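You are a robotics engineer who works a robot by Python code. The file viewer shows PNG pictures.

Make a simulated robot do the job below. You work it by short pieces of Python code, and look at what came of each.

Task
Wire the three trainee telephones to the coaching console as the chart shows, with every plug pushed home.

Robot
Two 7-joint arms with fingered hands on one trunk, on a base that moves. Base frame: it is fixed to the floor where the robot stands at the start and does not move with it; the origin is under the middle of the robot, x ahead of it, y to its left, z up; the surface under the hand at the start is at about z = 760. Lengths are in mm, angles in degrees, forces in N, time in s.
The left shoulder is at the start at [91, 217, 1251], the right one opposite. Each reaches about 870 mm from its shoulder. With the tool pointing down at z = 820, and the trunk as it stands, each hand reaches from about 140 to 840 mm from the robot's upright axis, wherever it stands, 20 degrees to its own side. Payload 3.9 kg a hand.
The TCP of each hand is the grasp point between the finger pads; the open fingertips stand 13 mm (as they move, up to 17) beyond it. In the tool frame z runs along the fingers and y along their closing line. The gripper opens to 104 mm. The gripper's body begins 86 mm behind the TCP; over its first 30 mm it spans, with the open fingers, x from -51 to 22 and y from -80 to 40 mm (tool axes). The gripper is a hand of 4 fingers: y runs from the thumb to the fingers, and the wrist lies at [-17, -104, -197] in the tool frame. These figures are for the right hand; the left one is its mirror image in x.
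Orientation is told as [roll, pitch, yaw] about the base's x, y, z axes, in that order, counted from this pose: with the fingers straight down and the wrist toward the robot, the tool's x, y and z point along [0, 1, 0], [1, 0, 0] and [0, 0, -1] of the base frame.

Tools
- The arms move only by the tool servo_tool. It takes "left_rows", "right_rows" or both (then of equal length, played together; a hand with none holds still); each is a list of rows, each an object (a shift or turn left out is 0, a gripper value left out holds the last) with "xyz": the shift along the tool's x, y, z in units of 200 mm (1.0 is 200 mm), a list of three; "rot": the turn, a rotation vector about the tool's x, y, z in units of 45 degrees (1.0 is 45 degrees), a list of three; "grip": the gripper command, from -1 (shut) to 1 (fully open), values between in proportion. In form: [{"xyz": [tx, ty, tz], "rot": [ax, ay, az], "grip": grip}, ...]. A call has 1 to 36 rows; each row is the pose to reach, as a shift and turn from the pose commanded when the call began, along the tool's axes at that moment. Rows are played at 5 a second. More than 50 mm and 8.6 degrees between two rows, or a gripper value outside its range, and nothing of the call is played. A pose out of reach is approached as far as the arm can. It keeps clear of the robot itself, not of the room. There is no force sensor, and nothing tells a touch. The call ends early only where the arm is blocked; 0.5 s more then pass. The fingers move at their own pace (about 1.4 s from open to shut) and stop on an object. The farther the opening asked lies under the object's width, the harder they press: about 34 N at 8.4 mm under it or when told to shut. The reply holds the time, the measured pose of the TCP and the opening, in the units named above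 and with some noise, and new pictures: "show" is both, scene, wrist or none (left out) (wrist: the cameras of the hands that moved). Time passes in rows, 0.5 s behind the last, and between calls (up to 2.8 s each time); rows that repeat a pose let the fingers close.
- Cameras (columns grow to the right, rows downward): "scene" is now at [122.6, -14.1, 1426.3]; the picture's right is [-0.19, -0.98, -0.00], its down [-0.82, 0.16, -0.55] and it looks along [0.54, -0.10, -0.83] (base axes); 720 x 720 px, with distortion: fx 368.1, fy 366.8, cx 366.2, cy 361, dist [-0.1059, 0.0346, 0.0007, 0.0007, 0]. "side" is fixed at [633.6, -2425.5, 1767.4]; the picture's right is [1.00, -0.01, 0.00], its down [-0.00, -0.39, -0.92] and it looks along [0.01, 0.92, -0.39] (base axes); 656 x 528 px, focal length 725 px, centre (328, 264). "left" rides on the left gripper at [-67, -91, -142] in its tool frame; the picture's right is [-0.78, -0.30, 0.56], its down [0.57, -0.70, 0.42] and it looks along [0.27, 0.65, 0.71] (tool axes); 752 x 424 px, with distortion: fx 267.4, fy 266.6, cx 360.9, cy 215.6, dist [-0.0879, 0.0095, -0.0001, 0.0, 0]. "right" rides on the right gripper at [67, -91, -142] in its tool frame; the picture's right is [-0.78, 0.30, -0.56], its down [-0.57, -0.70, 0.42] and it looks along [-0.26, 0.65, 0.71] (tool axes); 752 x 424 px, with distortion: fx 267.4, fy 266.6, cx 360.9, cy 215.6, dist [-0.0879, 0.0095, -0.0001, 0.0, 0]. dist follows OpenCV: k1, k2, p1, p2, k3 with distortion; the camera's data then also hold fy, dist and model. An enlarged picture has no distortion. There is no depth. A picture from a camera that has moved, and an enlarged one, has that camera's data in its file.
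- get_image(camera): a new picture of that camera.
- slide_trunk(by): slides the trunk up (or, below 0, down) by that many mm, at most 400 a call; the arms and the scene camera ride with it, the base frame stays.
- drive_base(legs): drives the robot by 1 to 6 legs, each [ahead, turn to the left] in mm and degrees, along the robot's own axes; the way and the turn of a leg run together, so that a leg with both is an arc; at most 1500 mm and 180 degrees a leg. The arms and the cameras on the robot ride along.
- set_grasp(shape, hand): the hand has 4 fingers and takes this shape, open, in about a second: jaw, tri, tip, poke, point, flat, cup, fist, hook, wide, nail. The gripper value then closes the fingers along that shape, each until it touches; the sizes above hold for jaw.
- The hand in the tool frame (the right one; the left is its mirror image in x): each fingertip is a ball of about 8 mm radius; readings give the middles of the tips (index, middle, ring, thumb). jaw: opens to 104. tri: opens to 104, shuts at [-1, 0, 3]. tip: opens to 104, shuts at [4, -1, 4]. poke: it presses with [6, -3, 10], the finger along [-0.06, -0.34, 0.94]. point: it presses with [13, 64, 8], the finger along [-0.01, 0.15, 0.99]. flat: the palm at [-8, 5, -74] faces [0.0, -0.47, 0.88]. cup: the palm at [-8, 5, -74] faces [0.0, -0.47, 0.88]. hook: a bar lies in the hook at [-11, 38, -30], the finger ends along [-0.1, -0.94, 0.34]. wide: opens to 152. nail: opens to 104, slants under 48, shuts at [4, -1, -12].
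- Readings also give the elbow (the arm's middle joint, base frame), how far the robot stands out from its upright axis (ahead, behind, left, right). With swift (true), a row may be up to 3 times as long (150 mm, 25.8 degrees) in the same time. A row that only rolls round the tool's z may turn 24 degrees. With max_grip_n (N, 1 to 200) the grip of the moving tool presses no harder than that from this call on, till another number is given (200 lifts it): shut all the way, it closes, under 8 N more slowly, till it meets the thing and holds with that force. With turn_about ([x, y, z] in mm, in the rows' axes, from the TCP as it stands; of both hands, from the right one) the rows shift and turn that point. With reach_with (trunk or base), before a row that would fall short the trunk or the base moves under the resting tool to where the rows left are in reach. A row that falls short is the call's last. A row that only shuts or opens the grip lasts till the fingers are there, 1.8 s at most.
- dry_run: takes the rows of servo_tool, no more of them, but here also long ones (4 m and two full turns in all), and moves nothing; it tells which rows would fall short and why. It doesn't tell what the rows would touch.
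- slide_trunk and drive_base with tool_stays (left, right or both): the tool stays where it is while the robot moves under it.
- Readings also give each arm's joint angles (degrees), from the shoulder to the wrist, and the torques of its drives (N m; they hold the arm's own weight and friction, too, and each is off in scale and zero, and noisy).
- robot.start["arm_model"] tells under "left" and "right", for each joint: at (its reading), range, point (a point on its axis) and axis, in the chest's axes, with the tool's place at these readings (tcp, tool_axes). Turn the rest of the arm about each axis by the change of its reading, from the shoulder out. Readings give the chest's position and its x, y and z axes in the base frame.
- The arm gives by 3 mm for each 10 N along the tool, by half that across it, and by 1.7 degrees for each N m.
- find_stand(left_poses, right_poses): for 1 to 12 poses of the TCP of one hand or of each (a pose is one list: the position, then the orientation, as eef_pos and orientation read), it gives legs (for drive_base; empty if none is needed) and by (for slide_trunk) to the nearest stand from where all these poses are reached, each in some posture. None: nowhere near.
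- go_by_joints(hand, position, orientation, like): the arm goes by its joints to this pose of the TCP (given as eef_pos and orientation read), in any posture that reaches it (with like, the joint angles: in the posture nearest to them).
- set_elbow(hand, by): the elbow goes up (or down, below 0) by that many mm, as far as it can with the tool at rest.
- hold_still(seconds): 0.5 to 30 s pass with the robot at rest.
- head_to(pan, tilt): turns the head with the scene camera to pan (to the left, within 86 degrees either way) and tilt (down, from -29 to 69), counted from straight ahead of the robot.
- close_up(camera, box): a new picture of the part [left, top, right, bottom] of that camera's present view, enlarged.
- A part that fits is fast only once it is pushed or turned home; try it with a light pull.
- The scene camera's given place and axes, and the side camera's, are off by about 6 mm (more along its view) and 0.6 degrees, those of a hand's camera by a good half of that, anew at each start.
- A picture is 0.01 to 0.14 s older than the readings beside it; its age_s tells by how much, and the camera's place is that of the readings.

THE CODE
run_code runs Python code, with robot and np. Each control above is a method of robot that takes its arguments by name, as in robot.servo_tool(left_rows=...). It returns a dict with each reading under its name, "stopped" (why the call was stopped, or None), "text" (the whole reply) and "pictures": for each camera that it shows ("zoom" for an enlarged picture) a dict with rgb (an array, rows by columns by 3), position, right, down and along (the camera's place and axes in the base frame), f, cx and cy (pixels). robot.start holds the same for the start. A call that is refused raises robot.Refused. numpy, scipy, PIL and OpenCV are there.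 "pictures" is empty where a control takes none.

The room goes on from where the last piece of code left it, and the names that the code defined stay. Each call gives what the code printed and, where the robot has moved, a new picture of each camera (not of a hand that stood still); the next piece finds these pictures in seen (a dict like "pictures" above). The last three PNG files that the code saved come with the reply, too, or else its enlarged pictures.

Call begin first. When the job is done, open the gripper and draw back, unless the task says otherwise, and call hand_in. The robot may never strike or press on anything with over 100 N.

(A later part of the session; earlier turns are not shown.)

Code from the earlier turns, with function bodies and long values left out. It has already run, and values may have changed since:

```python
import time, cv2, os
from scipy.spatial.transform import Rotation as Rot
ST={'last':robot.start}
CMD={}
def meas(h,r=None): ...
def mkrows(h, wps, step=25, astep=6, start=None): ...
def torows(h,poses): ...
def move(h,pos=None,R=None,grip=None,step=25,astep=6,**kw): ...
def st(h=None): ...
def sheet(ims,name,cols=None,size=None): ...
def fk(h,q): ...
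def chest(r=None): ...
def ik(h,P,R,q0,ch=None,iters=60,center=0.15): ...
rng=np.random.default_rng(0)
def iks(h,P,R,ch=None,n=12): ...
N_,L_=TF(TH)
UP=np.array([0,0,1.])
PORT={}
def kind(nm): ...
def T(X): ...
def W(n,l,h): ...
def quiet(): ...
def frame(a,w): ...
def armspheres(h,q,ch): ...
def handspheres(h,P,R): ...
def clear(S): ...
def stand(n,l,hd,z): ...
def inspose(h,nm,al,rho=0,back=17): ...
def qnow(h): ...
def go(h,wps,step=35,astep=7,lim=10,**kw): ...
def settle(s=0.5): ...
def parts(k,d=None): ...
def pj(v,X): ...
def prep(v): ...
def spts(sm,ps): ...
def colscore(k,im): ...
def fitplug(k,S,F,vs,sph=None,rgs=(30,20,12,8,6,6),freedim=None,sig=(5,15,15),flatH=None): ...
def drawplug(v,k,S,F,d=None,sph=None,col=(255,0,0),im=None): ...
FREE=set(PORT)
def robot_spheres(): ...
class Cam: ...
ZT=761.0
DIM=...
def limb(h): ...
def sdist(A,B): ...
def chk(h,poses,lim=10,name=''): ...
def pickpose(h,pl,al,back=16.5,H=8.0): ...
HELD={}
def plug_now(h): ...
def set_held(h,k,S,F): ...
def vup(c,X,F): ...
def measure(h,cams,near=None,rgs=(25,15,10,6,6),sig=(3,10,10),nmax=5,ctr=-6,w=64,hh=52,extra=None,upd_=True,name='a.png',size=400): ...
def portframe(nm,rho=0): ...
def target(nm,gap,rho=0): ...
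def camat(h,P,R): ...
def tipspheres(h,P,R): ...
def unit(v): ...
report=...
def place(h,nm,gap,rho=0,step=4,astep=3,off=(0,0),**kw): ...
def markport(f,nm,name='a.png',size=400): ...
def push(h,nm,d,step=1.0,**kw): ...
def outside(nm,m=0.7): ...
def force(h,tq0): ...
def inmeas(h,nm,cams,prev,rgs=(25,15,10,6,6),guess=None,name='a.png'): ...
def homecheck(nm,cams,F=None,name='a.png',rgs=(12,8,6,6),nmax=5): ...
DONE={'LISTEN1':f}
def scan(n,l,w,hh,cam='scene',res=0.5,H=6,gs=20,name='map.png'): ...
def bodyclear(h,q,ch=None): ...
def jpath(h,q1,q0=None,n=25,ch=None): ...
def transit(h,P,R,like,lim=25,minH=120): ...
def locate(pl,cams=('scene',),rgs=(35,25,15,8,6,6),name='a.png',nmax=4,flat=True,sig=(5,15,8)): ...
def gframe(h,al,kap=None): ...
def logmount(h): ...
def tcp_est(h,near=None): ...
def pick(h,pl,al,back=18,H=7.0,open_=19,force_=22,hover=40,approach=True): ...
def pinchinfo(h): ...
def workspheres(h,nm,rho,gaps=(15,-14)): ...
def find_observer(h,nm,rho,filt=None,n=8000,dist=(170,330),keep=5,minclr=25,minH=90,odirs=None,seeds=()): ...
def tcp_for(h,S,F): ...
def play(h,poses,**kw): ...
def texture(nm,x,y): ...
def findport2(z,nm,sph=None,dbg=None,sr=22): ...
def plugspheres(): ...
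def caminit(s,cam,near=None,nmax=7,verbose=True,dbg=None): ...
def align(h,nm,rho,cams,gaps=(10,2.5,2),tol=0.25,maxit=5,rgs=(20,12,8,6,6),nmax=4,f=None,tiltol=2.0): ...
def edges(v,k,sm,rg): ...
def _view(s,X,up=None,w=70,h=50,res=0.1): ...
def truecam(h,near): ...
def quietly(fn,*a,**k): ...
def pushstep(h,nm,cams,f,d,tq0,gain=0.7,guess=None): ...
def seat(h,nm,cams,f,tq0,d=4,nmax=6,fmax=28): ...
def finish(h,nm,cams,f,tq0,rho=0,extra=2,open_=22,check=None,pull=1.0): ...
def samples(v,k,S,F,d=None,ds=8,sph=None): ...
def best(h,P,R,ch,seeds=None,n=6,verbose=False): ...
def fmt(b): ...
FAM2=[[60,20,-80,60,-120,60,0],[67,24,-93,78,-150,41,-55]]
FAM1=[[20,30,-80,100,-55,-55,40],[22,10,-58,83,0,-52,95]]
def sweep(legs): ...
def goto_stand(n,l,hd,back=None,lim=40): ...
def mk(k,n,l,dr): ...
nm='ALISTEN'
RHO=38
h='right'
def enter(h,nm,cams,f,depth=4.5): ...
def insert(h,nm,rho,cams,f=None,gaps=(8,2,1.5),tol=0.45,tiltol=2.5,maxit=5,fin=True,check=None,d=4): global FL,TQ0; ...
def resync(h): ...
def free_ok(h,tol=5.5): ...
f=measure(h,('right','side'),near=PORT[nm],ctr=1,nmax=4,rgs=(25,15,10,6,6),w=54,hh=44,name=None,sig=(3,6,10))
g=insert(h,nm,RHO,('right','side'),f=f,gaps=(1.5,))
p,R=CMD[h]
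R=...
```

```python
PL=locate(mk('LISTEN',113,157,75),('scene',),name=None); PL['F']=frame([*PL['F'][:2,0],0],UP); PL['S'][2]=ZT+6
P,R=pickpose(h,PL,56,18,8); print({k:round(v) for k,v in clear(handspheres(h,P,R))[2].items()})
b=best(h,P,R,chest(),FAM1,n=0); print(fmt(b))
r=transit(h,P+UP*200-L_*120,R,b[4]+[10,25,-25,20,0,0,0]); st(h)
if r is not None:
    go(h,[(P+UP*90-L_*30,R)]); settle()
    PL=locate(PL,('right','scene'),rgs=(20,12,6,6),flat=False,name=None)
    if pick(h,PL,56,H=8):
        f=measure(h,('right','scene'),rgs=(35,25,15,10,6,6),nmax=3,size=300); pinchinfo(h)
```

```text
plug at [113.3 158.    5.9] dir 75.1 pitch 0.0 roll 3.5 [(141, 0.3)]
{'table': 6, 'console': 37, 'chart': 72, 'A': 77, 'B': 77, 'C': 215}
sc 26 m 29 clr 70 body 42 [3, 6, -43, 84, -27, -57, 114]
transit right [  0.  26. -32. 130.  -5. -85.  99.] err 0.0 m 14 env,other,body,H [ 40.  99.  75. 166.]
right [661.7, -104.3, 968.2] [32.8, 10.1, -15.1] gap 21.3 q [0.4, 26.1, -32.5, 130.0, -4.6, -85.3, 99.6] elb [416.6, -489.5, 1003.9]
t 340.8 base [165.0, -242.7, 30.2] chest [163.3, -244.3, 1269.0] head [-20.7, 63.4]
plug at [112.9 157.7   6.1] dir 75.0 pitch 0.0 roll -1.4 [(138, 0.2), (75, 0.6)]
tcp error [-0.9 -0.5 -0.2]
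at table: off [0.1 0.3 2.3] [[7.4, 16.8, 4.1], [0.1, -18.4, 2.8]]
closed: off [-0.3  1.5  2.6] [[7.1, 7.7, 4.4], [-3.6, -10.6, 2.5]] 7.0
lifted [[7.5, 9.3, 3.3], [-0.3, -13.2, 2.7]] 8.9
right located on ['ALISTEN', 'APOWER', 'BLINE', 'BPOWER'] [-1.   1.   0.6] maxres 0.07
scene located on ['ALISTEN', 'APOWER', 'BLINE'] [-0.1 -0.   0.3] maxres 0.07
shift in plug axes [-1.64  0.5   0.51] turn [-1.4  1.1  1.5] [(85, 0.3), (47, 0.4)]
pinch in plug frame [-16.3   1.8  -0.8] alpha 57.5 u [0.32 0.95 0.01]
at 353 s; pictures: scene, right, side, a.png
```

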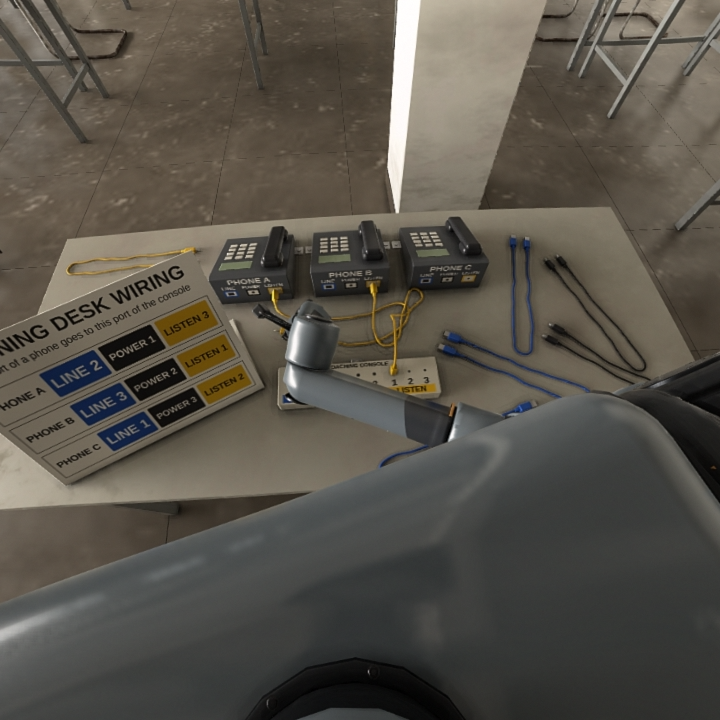

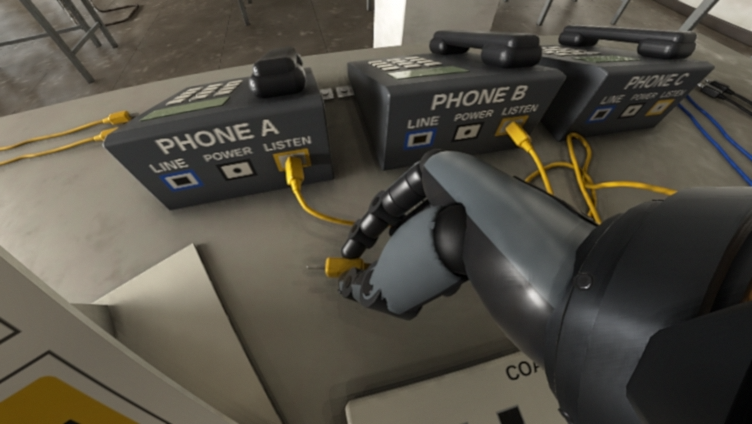

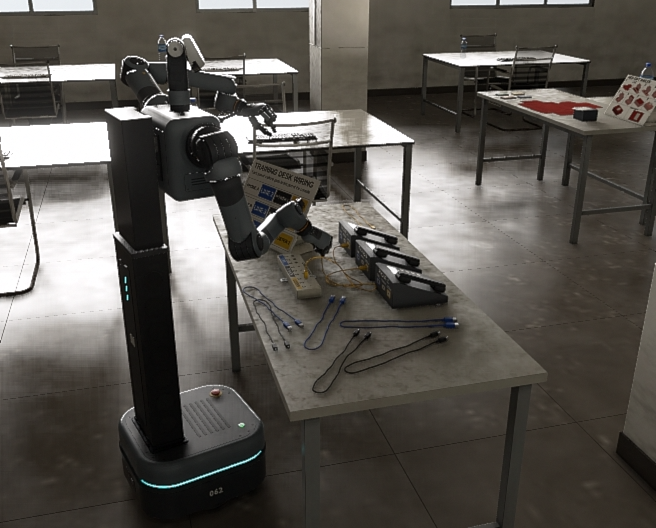

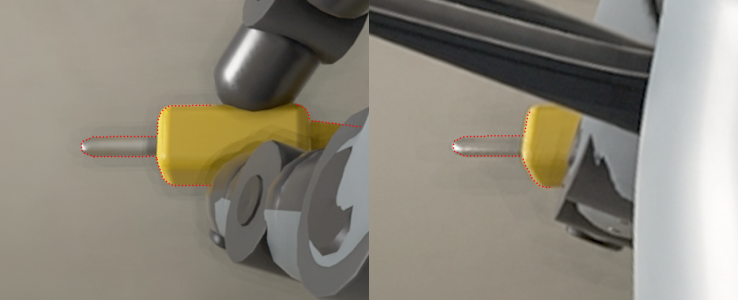

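```python
nm='LISTEN3'; RHO=5
Pt,Rtg=tcp_for(h,*target(nm,20,RHO)); p0,R0_=CMD[h]
r=go(h,[(p0+UP*90-L_*40,R0_),(W(70,-10,185),Rtg),(W(60,-134,180),Rtg),(Pt+UP*40,Rtg),(Pt,Rtg)],step=18,astep=6); settle(); st(h); print(ST['last'][h+'_fingertips'][::3])
if r is not None:
    f=measure(h,('right','side'),near=PORT[nm],ctr=0,nmax=4,rgs=(35,25,15,10,6,6),sig=(3,10,15),size=330); report(f,nm); pinchinfo(h); resync(h)
```

```text
right [594.7, -276.5, 849.9] [-55.7, -16.2, 99.8] gap 5.8 q [-1.9, 83.9, -68.7, 112.9, -102.3, -46.3, 101.3] elb [484.8, -643.5, 1208.1]
t 363.1 base [164.9, -242.7, 30.2] chest [163.2, -245.4, 1269.0] head [-20.7, 63.4]
[[7.5, 10.9, 3.5], [0.0, -12.5, 3.2]]
right located on ['LISTEN3', 'LISTEN2', 'BLINE', 'POWER3', 'APOWER'] [-0.5 -0.  -0.3] maxres 0.04
side located on ['LISTEN3', 'CLINE', 'CPOWER', 'BPOWER', 'CLISTEN', 'BLINE'] [-0.2 -0.1  0.5] maxres 0.08
shift in plug axes [-2.2  -1.26 -1.28] turn [ 7.4 -2.6  5.3] [(77, 0.5), (64, 0.1)]
LISTEN3 tip depth -22.27  lateral -0.09 -0.59  tilt 5.4 2.4 roll 2.4  shoulder gap 35.70
pinch in plug frame [-13.7   4.4   0.6] alpha 62.7 u [0.22 0.97 0.1 ]
at 363 s; pictures: scene, right, side, a.png
```

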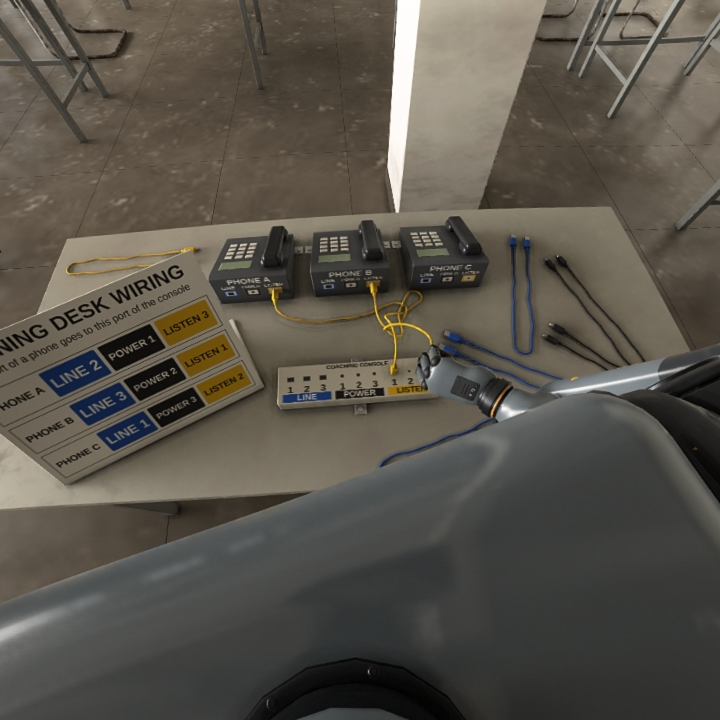

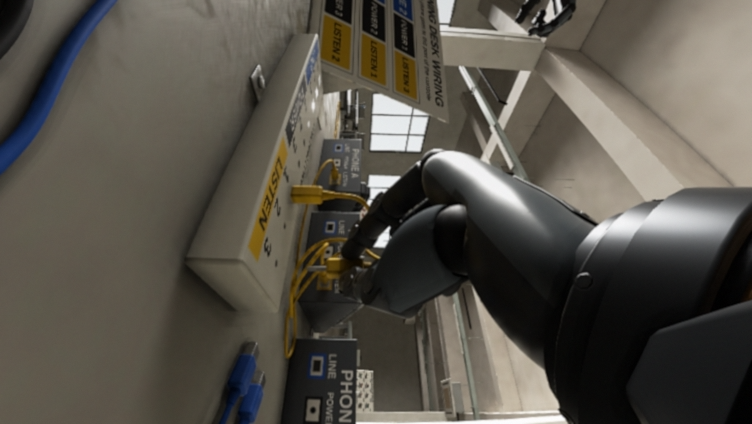

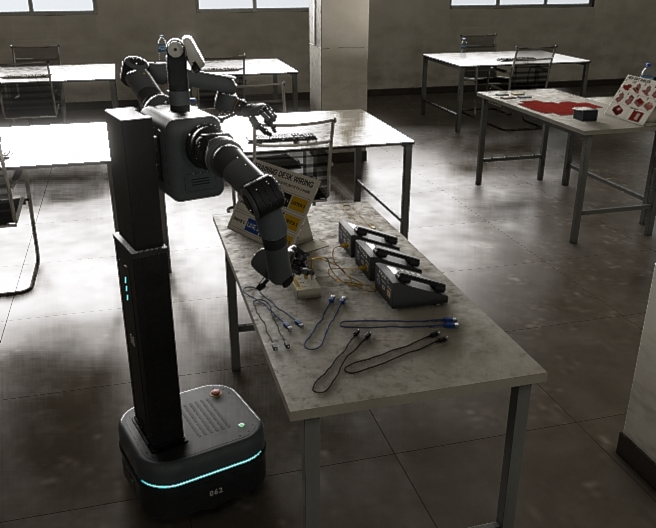

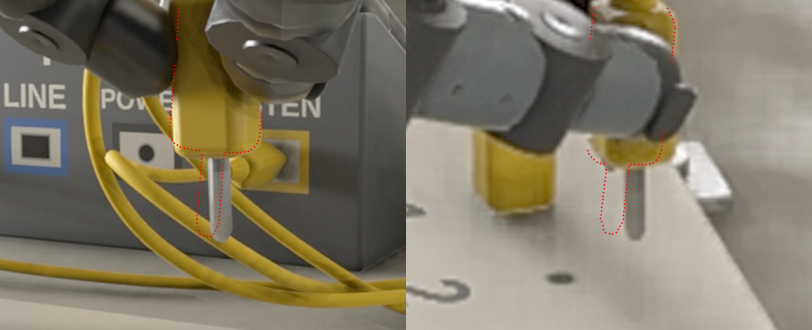

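```python
def coarse(k,S,F,vs,sph,sp=2.0,sa=5.0,sr=6.0,piv=-15,n=1500,its=4):
    ps=parts(k); dat=[]
    for v in vs:
        prep(v); sm=samples(v,k,S,F,None,ds=10,sph=sph)
        if not len(sm): continue
        if '_g' not in v:
            b=cv2.GaussianBlur(v['_im'],(0,0),2.0); gx=cv2.Sobel(b,cv2.CV_32F,1,0)/8; gy=cv2.Sobel(b,cv2.CV_32F,0,1)/8; v['_g']=(gx,gy)
        dat.append((v,spts(sm,ps),sm[:,6:8],sm[:,0]))
    def score(x):
        Rr=F@Rot.from_rotvec(x[:,3:],degrees=True).as_matrix(); Ss=S+F[:,0]*piv+x[:,:3]@F.T-Rr[:,:,0]*piv; tot=np.zeros(len(x))
        for v,P,nr,pt in dat:
            X=np.einsum('nij,mj->nmi',Rr,P)+Ss[:,None]; u=pj(v,X.reshape(-1,3)).round().astype(int); H,Wd=v['rgb'].shape[:2]
            ux=u[:,0].clip(0,Wd-1).reshape(len(x),-1); uy=u[:,1].clip(0,H-1).reshape(len(x),-1)
            gn=v['_g'][0][uy,ux]*nr[None,:,0:1]+v['_g'][1][uy,ux]*nr[None,:,1:2]; gt=-v['_g'][0][uy,ux]*nr[None,:,1:2]+v['_g'][1][uy,ux]*nr[None,:,0:1]
            g=np.maximum(np.linalg.norm(gn,axis=2)-np.linalg.norm(gt,axis=2),0); cs=colscore(k,gn)
            if cs is not None: g=np.where(pt[None]!=1,np.maximum(-cs,0),g)
            tot+=(np.tanh(g/2.5)*np.where(pt==1,1.5,1)[None]).sum(1)
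        return tot,Ss,Rr
    sd=np.array([sp,sp,sp,sr,sa,sa]); x=rng.normal(size=(n*3,6))*sd; x[0]=0
    for it in range(its):
        sc,Ss,Rr=score(x); sc=sc-0.3*((x/sd)**2).sum(1); o=np.argsort(-sc)[:40]; bst=(Ss[o[0]],Rr[o[0]],sc[o[0]])
        el=x[o]; x=el[rng.integers(0,40,n)]+rng.normal(size=(n,6))*sd*0.35*0.55**it; x[:40]=el
    return bst
def measure(h,cams,near=None,rgs=None,sig=(3,10,10),nmax=5,ctr=-6,w=64,hh=52,extra=None,upd_=True,name='a.png',size=400,srch=None):
    S,F=plug_now(h); k=HELD[h]['k']; X=S+F[:,0]*ctr; sph=np.concatenate([robot_spheres()]+[np.array([[*(PORT[n_]-portframe(n_)[:,0]*x),r] for x,r in((4,8),(12,8),(21,8),(30,4))]) for n_ in DONE])
    cs=[Cam(c,X if near is None else near,nmax) for c in cams]; vs=[c.view(X,vup(c,X,F),w,hh) for c in cs]
    if extra is not None:
        for v in vs: v['_mask']=extra
    big=max(rgs or (25,))/25; sp,sa=srch or (1.8*big,4*big)
    S1,F1,sc=coarse(k,S,F,vs,sph,sp,sa,sig[2]*0.5)
    f=fitplug(k,S1,F1,vs,sph,rgs=(8,6,5,5),sig=(1,3,5)); f['vs']=vs; f['sph']=sph
    print('shift in plug axes',(F.T@(f['S']-S)).round(2),'turn',Rot.from_matrix(F.T@f['F']).as_rotvec(degrees=True).round(1),f['rms'])
    if upd_: set_held(h,k,f['S'],f['F'])
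    f['ims']=[drawplug(v,k,f['S'],f['F'],sph=sph) for v in vs]
    if name: sheet(f['ims'],name,size=size)
    return f
t0=time.time()
f=measure(h,('right','side'),near=PORT[nm],ctr=0,nmax=4,rgs=(35,),sig=(3,10,15),size=330); report(f,nm); pinchinfo(h); print(time.time()-t0)
```

```text
right located on ['LISTEN3', 'LISTEN2', 'BLINE', 'POWER3', 'APOWER'] [-0.5 -0.  -0.3] maxres 0.04
side located on ['LISTEN3', 'CLINE', 'CPOWER', 'BPOWER', 'CLISTEN', 'BLINE'] [-0.2 -0.1  0.5] maxres 0.07
shift in plug axes [ 0.56 -2.74  0.5 ] turn [-6.   5.4 -4.2] [(73, 0.4), (71, 0.4)]
LISTEN3 tip depth -21.42  lateral -3.79 -1.46  tilt 1.1 -3.0 roll -3.6  shoulder gap 34.90
pinch in plug frame [-16.    5.7  -0. ] alpha 59.0 u [0.35 0.93 0.06]
13.947585105895996
at 363 s; pictures: a.png
```

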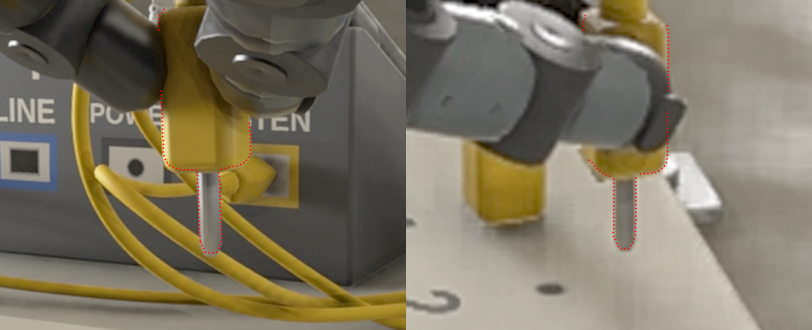

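```python
g=insert(h,nm,RHO,('right','side'))
if g is None and FL: markport(FL,nm)
```

```text
[5, 7] [0.13 0.38 0.03] turn [ 3.3  1.4 -0.6] [(69, 0.3), (67, 0.3)] | LISTEN3 tip depth -7.88  lateral 0.24 -0.32  tilt -0.6 -1.4 roll -0.3  shoulder gap 21.37
[5, 4] [ 0.31  0.05 -0.09] turn [-1.2 -0.2 -0.5] [(67, 0.6), (55, 0.4)] | LISTEN3 tip depth -1.69  lateral -0.07 -0.04  tilt -1.1 -1.1 roll -1.5  shoulder gap 15.19
[5, 4] [ 1.25 -0.01 -0.13] turn [-1.8 -0.3 -0.6] [(69, 0.3), (55, 0.2)] | LISTEN3 tip depth -0.26  lateral -0.18 -0.08  tilt -1.7 -0.8 roll -3.3  shoulder gap 13.75
enter F [ 1.3  0.6 -0.8] | LISTEN3 tip depth 2.52  lateral 0.34 0.29  tilt -0.5 0.6 roll -9.5  shoulder gap 10.98 | lag 2.0 tcp off [ 0.6 -0.7 -0. ] tips [[7.5, 10.9, 3.5], [-0.4, -12.1, 3.3]] 5.8 [(64, 0.3), (52, 0.3)]
push 4.0 lat [-0.2  0.2] F [ 4.4 -0.8 -1.4] | LISTEN3 tip depth 4.56  lateral 0.17 -0.22  tilt -0.9 -4.9 roll -5.5  shoulder gap 8.89 | lag 3.9 tcp off [ 0.4 -0.2  1.5] tips [[7.0, 9.1, 3.8], [-2.4, -10.9, 2.9]] 6.4 [(50, 0.4), (42, 0.5)]
push 4.0 lat [-0.3 -1.4] F [ 6.4 -1.5 -1.7] | LISTEN3 tip depth 7.43  lateral 0.33 -0.54  tilt -0.2 -2.7 roll -3.7  shoulder gap 6.06 | lag 5.1 tcp off [-1.9 -0.7  0.9] tips [[8.5, 9.6, 4.2], [-0.8, -10.4, 1.9]] 6.4 [(44, 0.5), (40, 0.2)]
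push 4.0 lat [-0.1 -0.7] F [ 9.9 -0.  -2.2] | LISTEN3 tip depth 8.52  lateral 0.02 -0.13  tilt -2.4 -2.1 roll -4.4  shoulder gap 4.96 | lag 8.0 tcp off [-4.8  0.6  1.2] tips [[8.5, 9.6, 4.2], [-0.8, -10.4, 1.9]] 6.4 [(38, 0.5), (39, 0.3)]
push 4.0 lat [-0.6 -0.5] F [10.7 -0.3 -1.6] | LISTEN3 tip depth 13.66  lateral -0.21 -0.79  tilt -1.9 -4.0 roll -0.8  shoulder gap -0.20 | lag 6.8 tcp off [-3.6  0.3  0.6] tips [[8.0, 9.3, 4.1], [-0.4, -11.2, 1.0]] 6.0 [(25, 0.1), (33, 0.2)]
pressed 15.7 N, pulled 1.8 N
LISTEN3 tip depth 13.47  lateral -0.31 0.12  tilt -1.1 0.7 roll -1.0  shoulder gap 0.03
[(99, 0.8), (83, 0.4)]
at 386 s; pictures: scene, right, side, a.png
```

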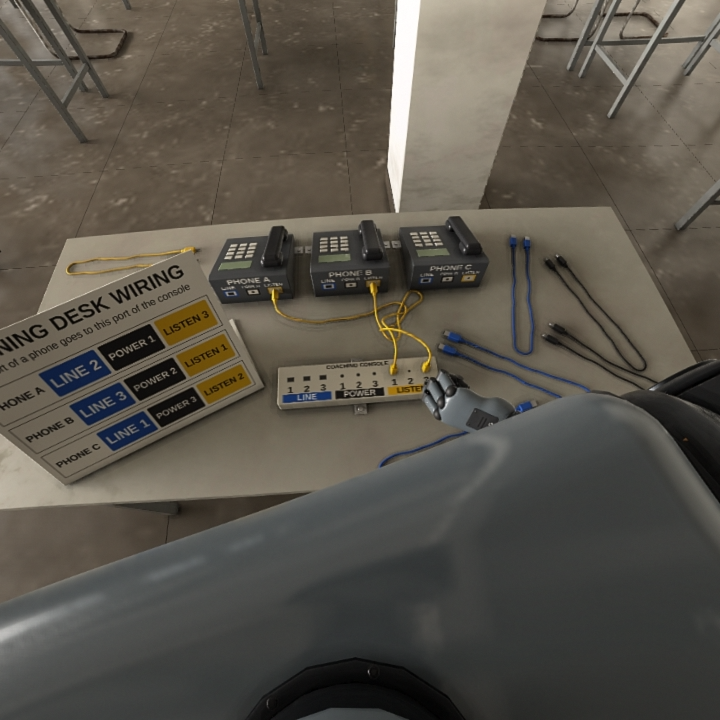

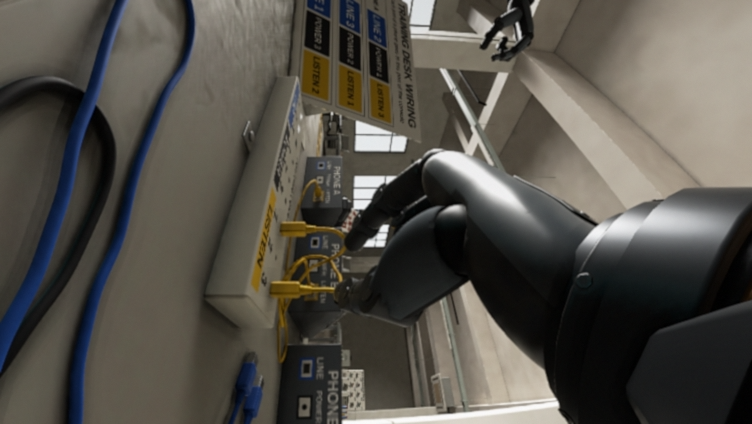

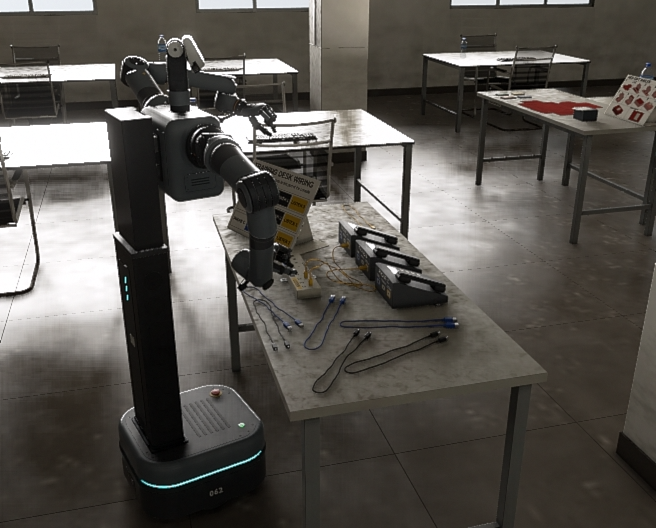

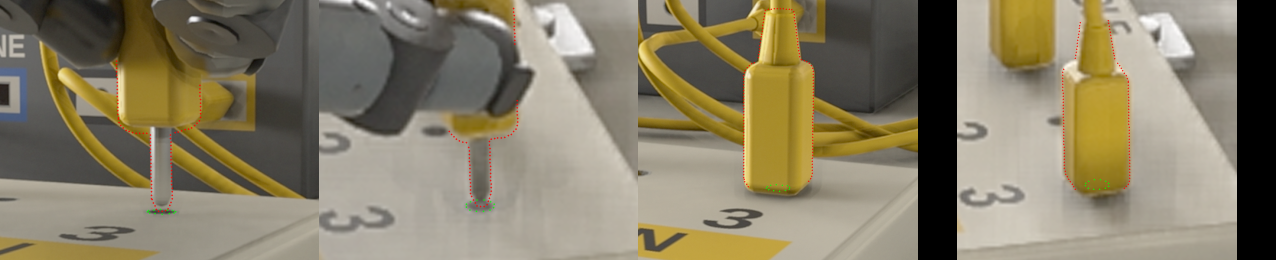

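```python
p,R=CMD[h]; go(h,[(p+UP*110-L_*110+N_*30,R)]); settle()
PL=locate(mk('LINE',89,-209,56),('scene',),name='b.png'); 
def flat(pl):
    pl=dict(pl); a=pl['F'][:,0].copy(); a[2]=0; pl['F']=frame(a,UP); pl['S']=pl['S'].copy(); pl['S'][2]=ZT+DIM[pl['k']][1]/2; return pl
PL=flat(PL); P,R=pickpose(h,PL,56,18,8); print({k:round(v) for k,v in clear(handspheres(h,P,R))[2].items()})
b=best(h,P,R,chest(),FAM1+FAM2,n=4,verbose=True)
for al in (56,62):
    P2_,R2_=inspose(h,'BLINE',al,0); print(al,{k:round(v) for k,v in clear(handspheres(h,P2_,R2_))[2].items()},fmt(best(h,P2_,R2_,chest(),FAM2,n=0)),fmt(best(h,P2_+N_*10,R2_,stand(-380,40,15,1230),FAM2,n=0)))
im=scan(80,-130,420,280,res=0.5)
```

```text
plug at [  91.8 -205.8    4.4] dir 56.6 pitch -5.7 roll -6.4 [(152, 0.3)]
{'table': 6, 'console': 51, 'chart': 395, 'A': 371, 'B': 190, 'C': 112}
  m 34 clr 89 console body 155 [-31.  33. -16. 110. -13. -42. 113.] [-371. -360.  287.]
  m 34 clr 88 console body 142 [-31.  30. -14. 110. -12. -42. 109.] [-378. -348.  280.]
  m 34 clr 87 console body 122 [-31.  25. -12. 110. -12. -42. 104.] [-385. -330.  272.]
  m 3 clr 117 console body 129 [ 80. -20. 144. 112.  -3. -58. -46.] [-76.  10. 412.]
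56 {'table': 36, 'console': 90, 'chart': 49, 'A': 52, 'B': 14, 'C': 145} sc 20 m 33 clr 40 body 174 [74, 14, -106, 46, -111, 82, 12] sc 21 m 31 clr 42 body 197 [80, 25, -108, 66, -109, 84, 19]
62 {'table': 40, 'console': 99, 'chart': 53, 'A': 49, 'B': 12, 'C': 144} sc 20 m 32 clr 40 body 174 [74, 14, -104, 42, -107, 83, 5] sc 22 m 30 clr 44 body 198 [80, 25, -107, 63, -105, 85, 12]
at 388 s; pictures: scene, right, side, b.png, map.png
```

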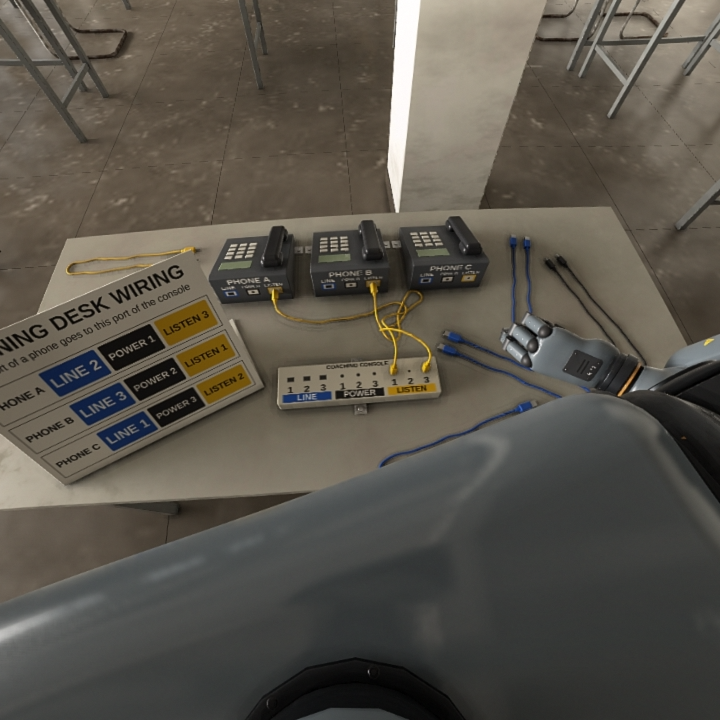

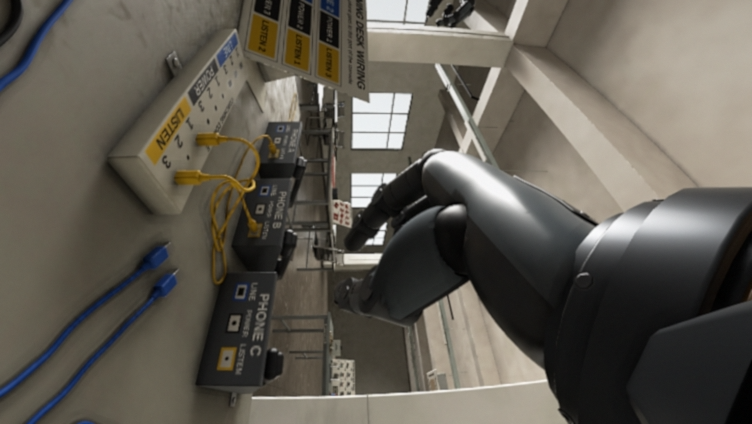

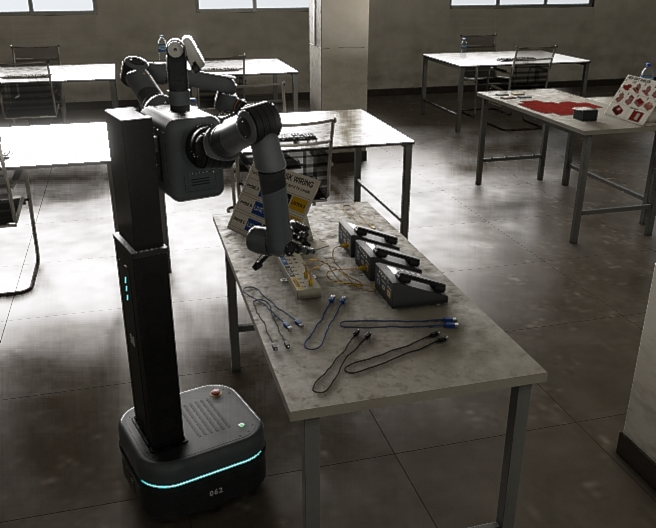

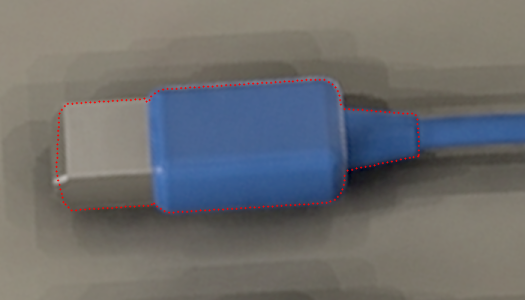

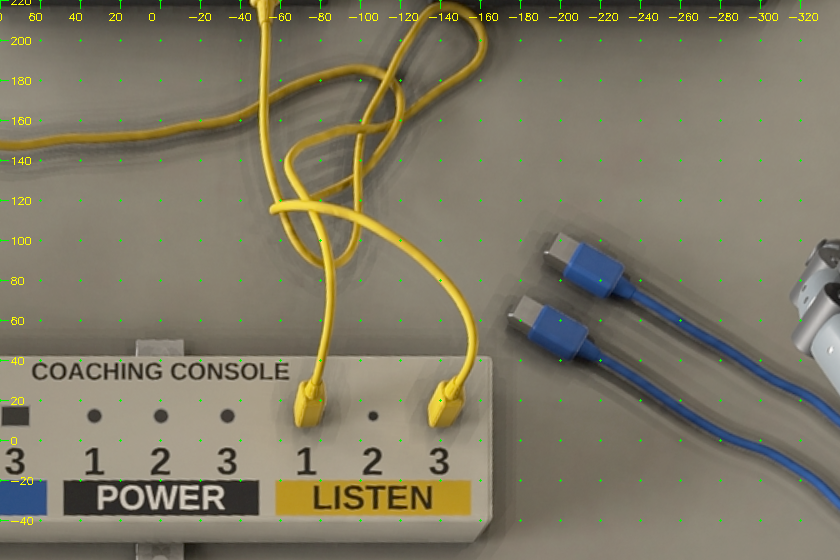

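```python
def getplug(h,PL,al,cams=None,like=None,back=18,H=8,above=None,mcams=None):
    cams=cams or (h,'scene'); P,R=pickpose(h,PL,al,back,H); up=P+UP*170 if above is None else P+np.array(above)
    r=go(h,[(up,R),(P+UP*80,R)]) if like is None else None
    if r is None or r.get('bad'):
        if like is None: return None
        if transit(h,up,R,like) is None or go(h,[(P+UP*80,R)]) is None: return None
    settle(); PL=locate(flat(PL),cams,rgs=(25,15,8,6,6),flat=False,name='b.png')
    if abs(T(PL['S'])[2]-6)>2.5: print('not flat?'); return PL
    if pick(h,PL,al,back=back,H=H):
        f=measure(h,mcams or cams,rgs=(30,),nmax=3,name=None); pinchinfo(h); sheet(PL['ims']+f['ims'],'b.png',size=240); return f
f=getplug(h,PL,58); st(h)
```

```text
DRY: 24 right hand would fall short: row 22, 23, 24 (row 22: joint 3, 7 at its end (1 is at the shoulder); short by 29.0 mm and 0.0 degrees; another posture of the arm reaches the last pose; with reach_with the robot looks for a place from which the rows are in reach)
right [597.6, -395.8, 976.3] [-57.0, -19.4, 100.1] gap 21.7 q [-8.0, 121.4, -71.2, 126.0, -108.5, -68.3, 124.5] elb [482.2, -623.1, 1392.9]
t 388.0 base [165.0, -242.7, 30.2] chest [163.6, -243.9, 1268.6] head [-20.7, 63.4]
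at 388 s; pictures: scene, side
```

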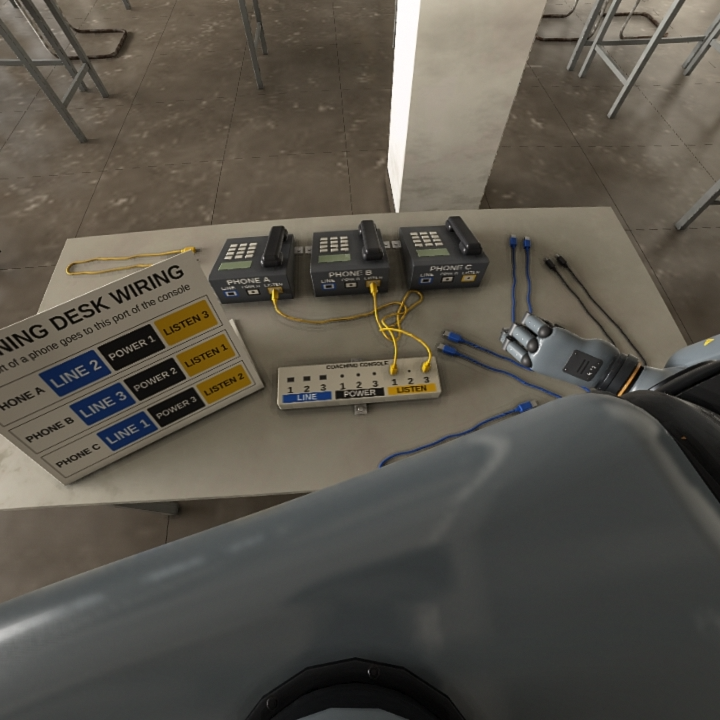

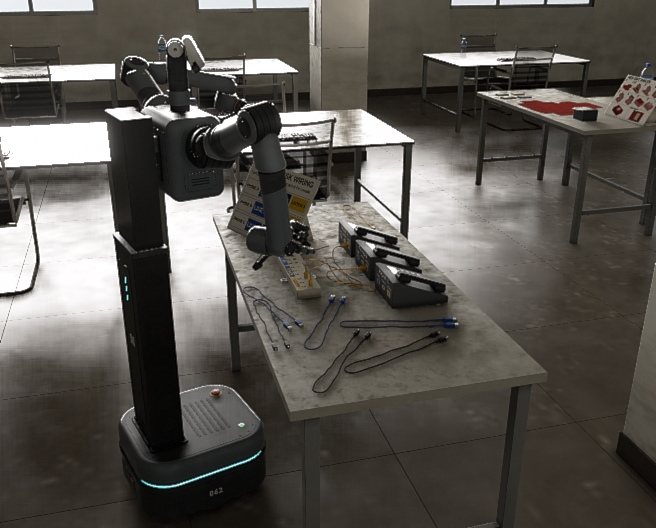

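```python
def track(h,q,poses,ch=None):
    ch=ch or chest(); m=1e9; cl=1e9; bc=1e9
    for P,R,*_ in poses:
        q,err,mg,pts=ik(h,P,R,q,ch,iters=8,center=0); m=min(m,mg if err<3 else -err,q[3]-15); cl=min(cl,clear(armspheres(h,q,ch))[0]); bc=min(bc,bodyclear(h,q,ch))
    return q,m,cl,bc
def choose(h,wps,n=10,show=3,ch=None,minH=110):
    ch=ch or chest(); P,R=wps[0][:2]; poses=mkrows(h,wps[1:],40,12,start=(P,R)); out=[]
    sols=[s[0] for s in iks(h,P,R,ch,n)]
    for q0 in FAM1+FAM2+[qnow(h)]:
        q,err,_,_=ik(h,P,R,q0,ch)
        if err<3: sols.append(q)
    for q in sols:
        qe,m,cl,bc=track(h,q,[(P,R)]+poses,ch); w=jpath(h,q,n=12)
        out.append((min(m,cl/2,bc/2+5,25)-(100 if w[0]<25 or w[1]<25 or w[3]<minH else 0)-np.abs(q-qnow(h)).max()/40,q,qe,m,cl,bc,w))
    out.sort(key=lambda o:-o[0])
    for o in out[:show]: print('  sc %.0f'%o[0],o[1].round(),'->',o[2].round(),'m %.0f clr %.0f body %.0f'%o[3:6],o[6])
    return out[0][1] if out and out[0][0]>0 else None
P,R=pickpose(h,PL,58,18,8); ab=UP*160+N_*40
q=choose(h,[(P+ab,R),(P+UP*80,R),(P,R)])
if q is not None: f=getplug(h,PL,58,like=q,above=ab); st(h)
```

```text
sc 10 [-21.  12.   3. 131.  -1. -75.  76.] -> [-30.   5.  -1. 111. -10. -46.  78.] m 13 clr 94 body 35 [ 95. 314.  77. 157.]
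  sc 9 [-25.  35.  -3. 132.   5. -71.  97.] -> [-31.  25. -12. 110. -12. -45. 102.] m 12 clr 88 body 120 [ 94. 314. 113. 168.]
  sc 9 [-25.  38.  -4. 132.   6. -70. 100.] -> [-31.  27. -13. 110. -12. -45. 105.] m 12 clr 88 body 128 [ 94. 314. 116. 168.]
transit right [-21.  16.   2. 131.  -0. -74.  80.] err 0.0 m 13 env,other,body,H [ 94. 314.  93. 163.]
plug at [  91.5 -206.     4.5] dir 52.2 pitch -12.4 roll -6.7 [(71, 0.4), (132, 0.2)]
tcp error [ 0.4 -0.2  0.8]
at table: off [ 0.1 -1.4  2.7] [[8.4, 16.4, 3.8], [0.0, -20.5, 3.4]]
closed: off [0.8 1.5 2.9] [[7.1, 10.0, 4.1], [-2.4, -10.7, 1.9]] 6.8
lifted [[8.0, 11.5, 5.1], [0.4, -13.1, 3.2]] 5.7
right located on ['CPOWER', 'CLINE', 'CLISTEN'] [-0.1  0.2 -0.1] maxres 0.03
scene located on ['CPOWER', 'CLINE', 'CLISTEN'] [-0.1  0.1 -0.1] maxres 0.03
shift in plug axes [ 0.87 -1.87 -0.42] turn [-5.3  6.  10. ] [(109, 0.3), (77, 0.3)]
pinch in plug frame [-18.6   4.8  -1.2] alpha 56.3 u [0.36 0.93 0.08]
right [692.7, -344.1, 799.4] [30.6, 9.4, -38.2] gap 5.7 q [-31.7, 14.5, -7.1, 115.9, -13.6, -51.5, 94.5] elb [245.4, -524.8, 1021.1]
t 402.9 base [164.9, -242.7, 30.2] chest [162.3, -243.4, 1267.9] head [-20.7, 63.4]
at 403 s; pictures: scene, right, side, b.png
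```

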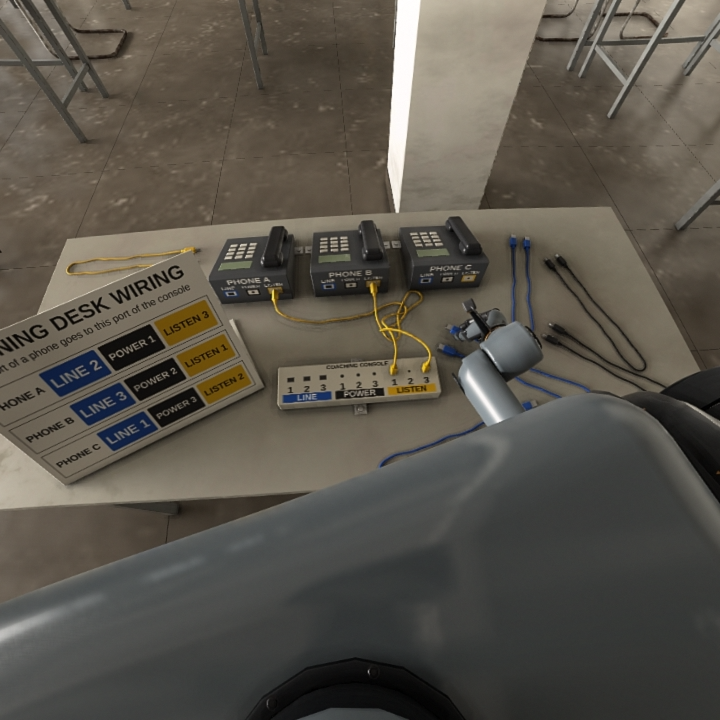

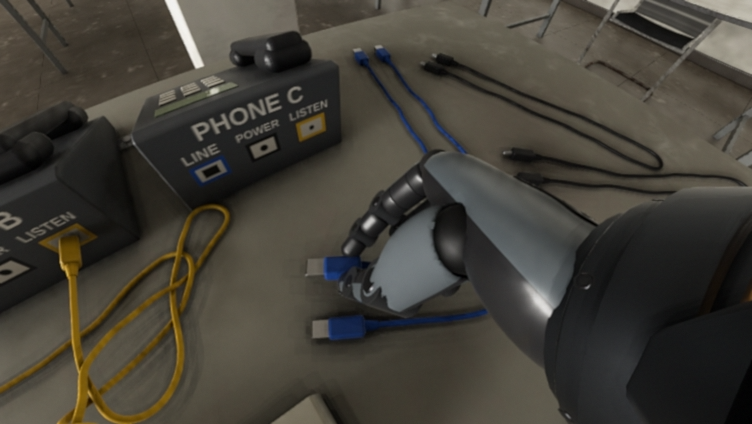

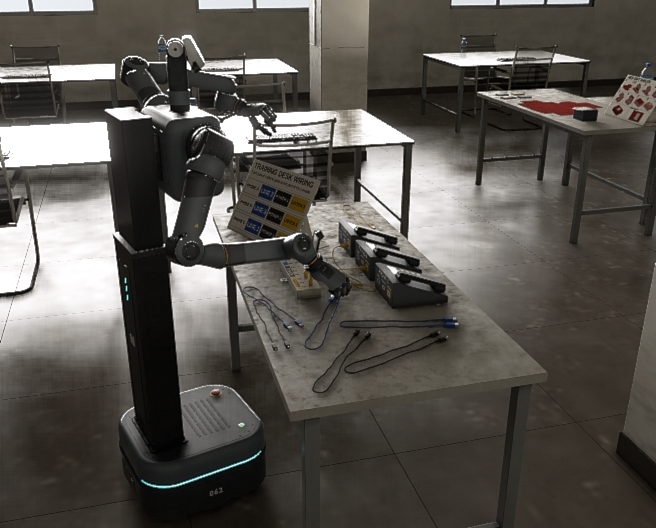

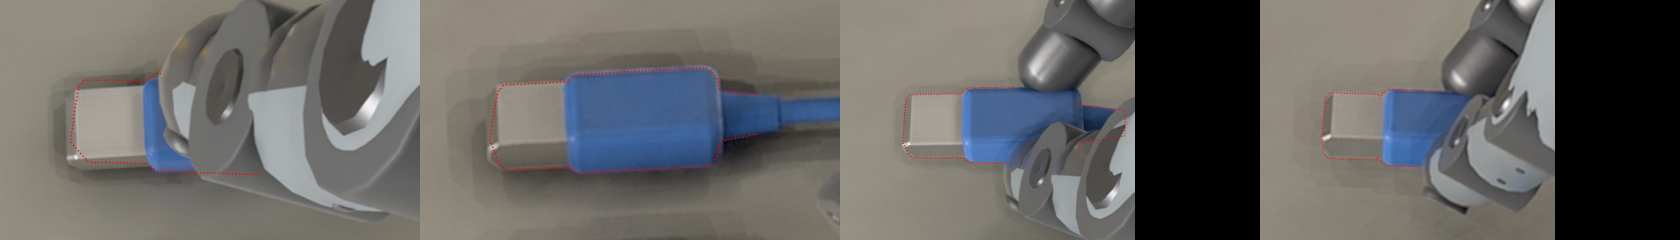

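```python
nm='BLINE'; RHO=0
HELD[h]['F']=HELD[h]['F']; Pt,Rtg=tcp_for(h,*target(nm,30,RHO)); p0,R0_=CMD[h]
wps=[(p0+UP*140+N_*20,R0_),(W(130,-100,200),Rtg),(Pt+UP*110,Rtg),(Pt,Rtg)]
poses=mkrows(h,wps,18,5); print(len(poses),chk(h,poses)); print(track(h,qnow(h),poses))
idx=np.unique(np.linspace(0,len(poses)-1,36).round().astype(int)); print(robot.dry_run(right_rows=torows(h,[poses[i] for i in idx]))['text'])
q=choose(h,[(W(130,-60,200),Rtg),(Pt+UP*110,Rtg),(Pt+N_*50,Rtg)])
quiet()
```

```text
36 True
(array([ 23.67, -19.19, -16.84,  52.11, -46.45, -98.61, 171.  ]), np.float64(-4.197114896771126), np.float64(19.732947110483522), np.float64(-18.0952448874733))
right hand would fall short: row 21, 22, 23, 24, 25, 26, 27, 28, 29, 30, 31, 32, 33, 34, 35, 36 (row 21: the arm would meet the robot's body; short by 7.0 mm and 0.0 degrees; another posture of the arm reaches the last pose; with reach_with the robot looks for a place from which the rows are in reach)
right fingertips at the last pose, as now bent (base frame): [[706.0, -70.0, 802.0], [656.0, -56.0, 846.0], [638.0, -52.0, 841.0], [700.0, -44.0, 803.0]]
  sc -90 [  97.   48. -117.  119.   80.  -91. -131.] -> [  77.   11. -117.   61.   79.  -84. -147.] m 22 clr 31 body 172 [ 36. 223.  74.  36.]
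  sc -90 [  94.   50. -113.  119.   78.  -94. -132.] -> [  76.   11. -115.   61.   77.  -85. -147.] m 20 clr 31 body 171 [ 36. 229.  74.  36.]
  sc -92 [  97.   46. -113.   98.  -99.   91.   29.] -> [  76.    8. -112.   35. -102.   83.   11.] m 20 clr 23 body 165 [ 36. 101.  74.  36.]
at 403 s; pictures: scene, side, n.png
```

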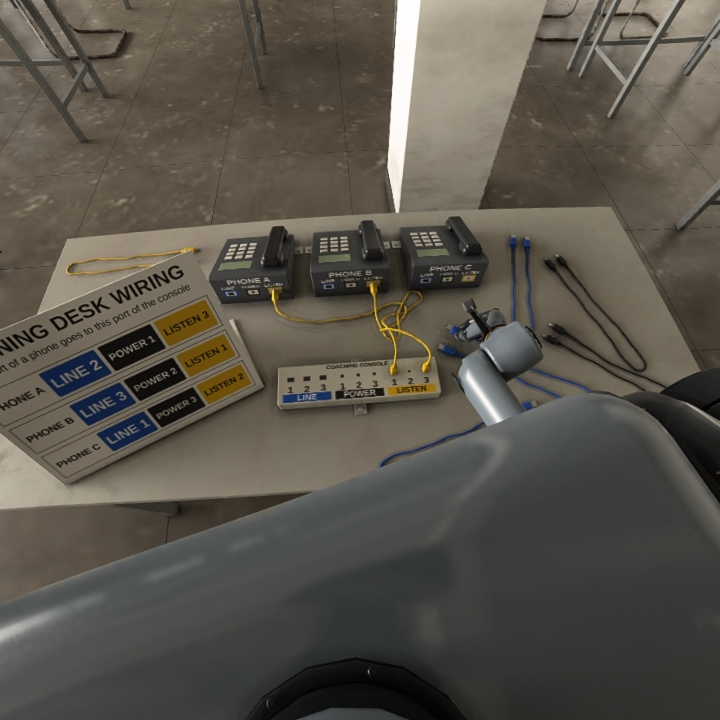

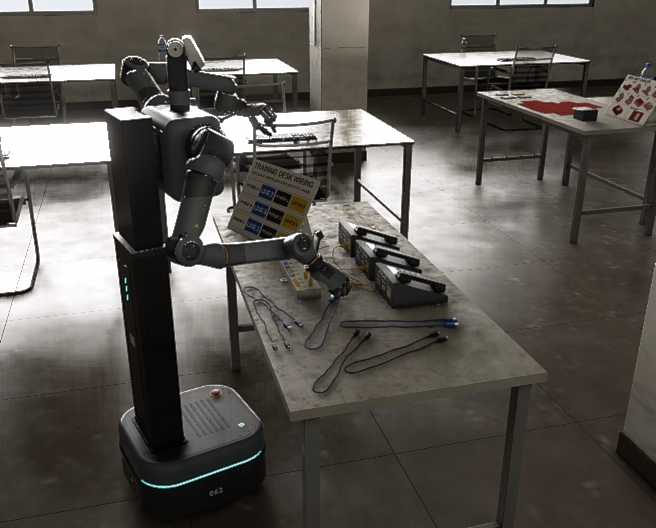

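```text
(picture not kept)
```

```python
def jtraj(h,q1,n=9):
    c,C=chest(); q0=qnow(h)
    return np.array([T(C@fk(h,q0+(q1-q0)*t)[0]+c) for t in np.linspace(0,1,n)]).round().astype(int).tolist()
r=go(h,[(p0+UP*150+N_*40,R0_)],step=15); st(h)
Pm=W(140,-130,220); q=ik(h,Pm,Rtg,[97,46,-113,98,-99,91,29])[0]; print(q,jpath(h,q),jtraj(h,q))
print(track(h,q,mkrows(h,[(Pt+UP*110,Rtg),(Pt+N_*50,Rtg)],30,8,start=(Pm,Rtg))))
quiet()
```

```text
right [734.2, -332.6, 949.7] [30.6, 9.4, -38.2] gap 6.9 q [-21.3, 21.2, -0.5, 133.6, -1.2, -78.6, 89.2] elb [314.8, -533.6, 1009.4]
t 405.7 base [164.9, -242.7, 30.2] chest [164.3, -244.3, 1270.2] head [-20.7, 63.4]
[  94.73   61.13 -111.19  106.1  -106.29   91.94   23.54] [106. 104. 110. 143.] [[119, -225, 188], [198, -81, 302], [178, 74, 413], [77, 202, 464], [-45, 268, 423], [-112, 253, 312], [-84, 163, 199], [22, 24, 156], [140, -130, 220]]
(array([  73.94,    8.04, -107.3 ,   35.06, -106.9 ,   84.57,   10.37]), np.float64(19.752555271699464), np.float64(23.398272002143713), np.float64(163.38827210748298))
at 406 s; pictures: scene, right, side, n.png
```

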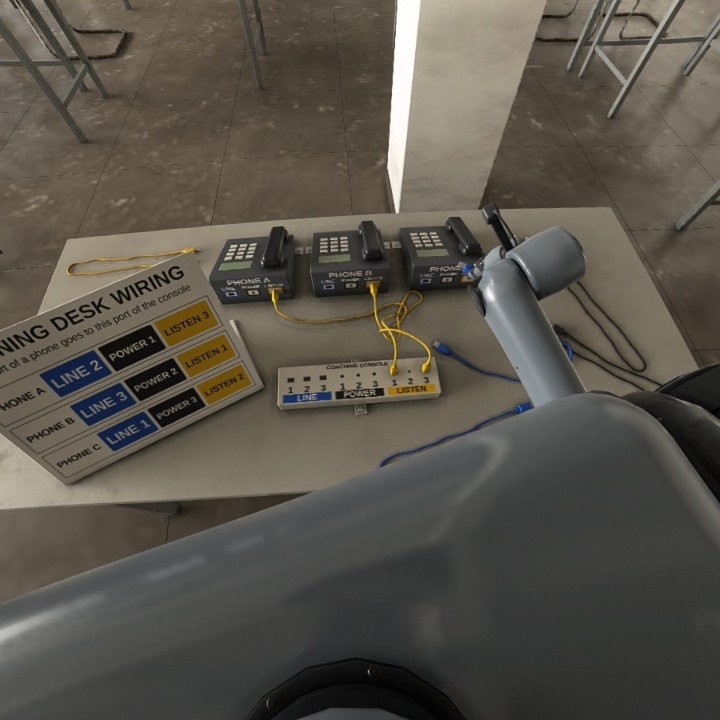

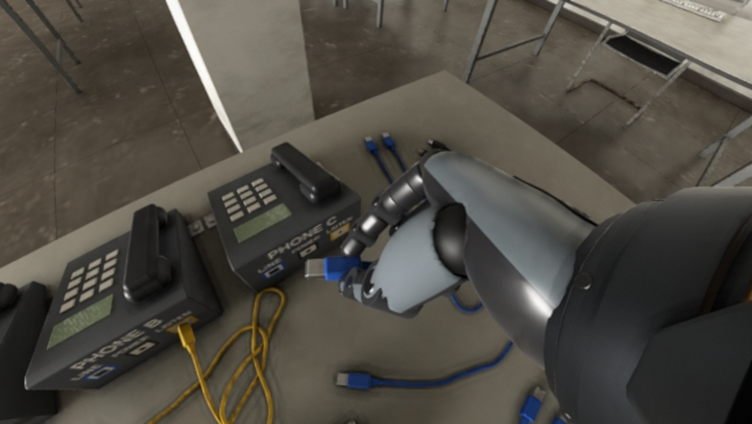

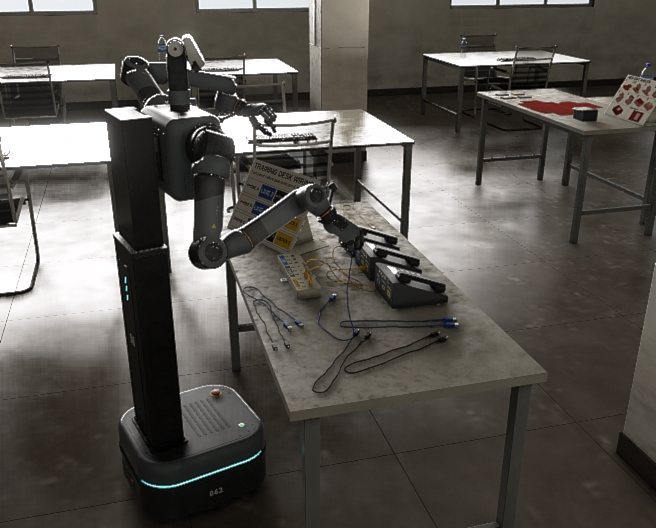

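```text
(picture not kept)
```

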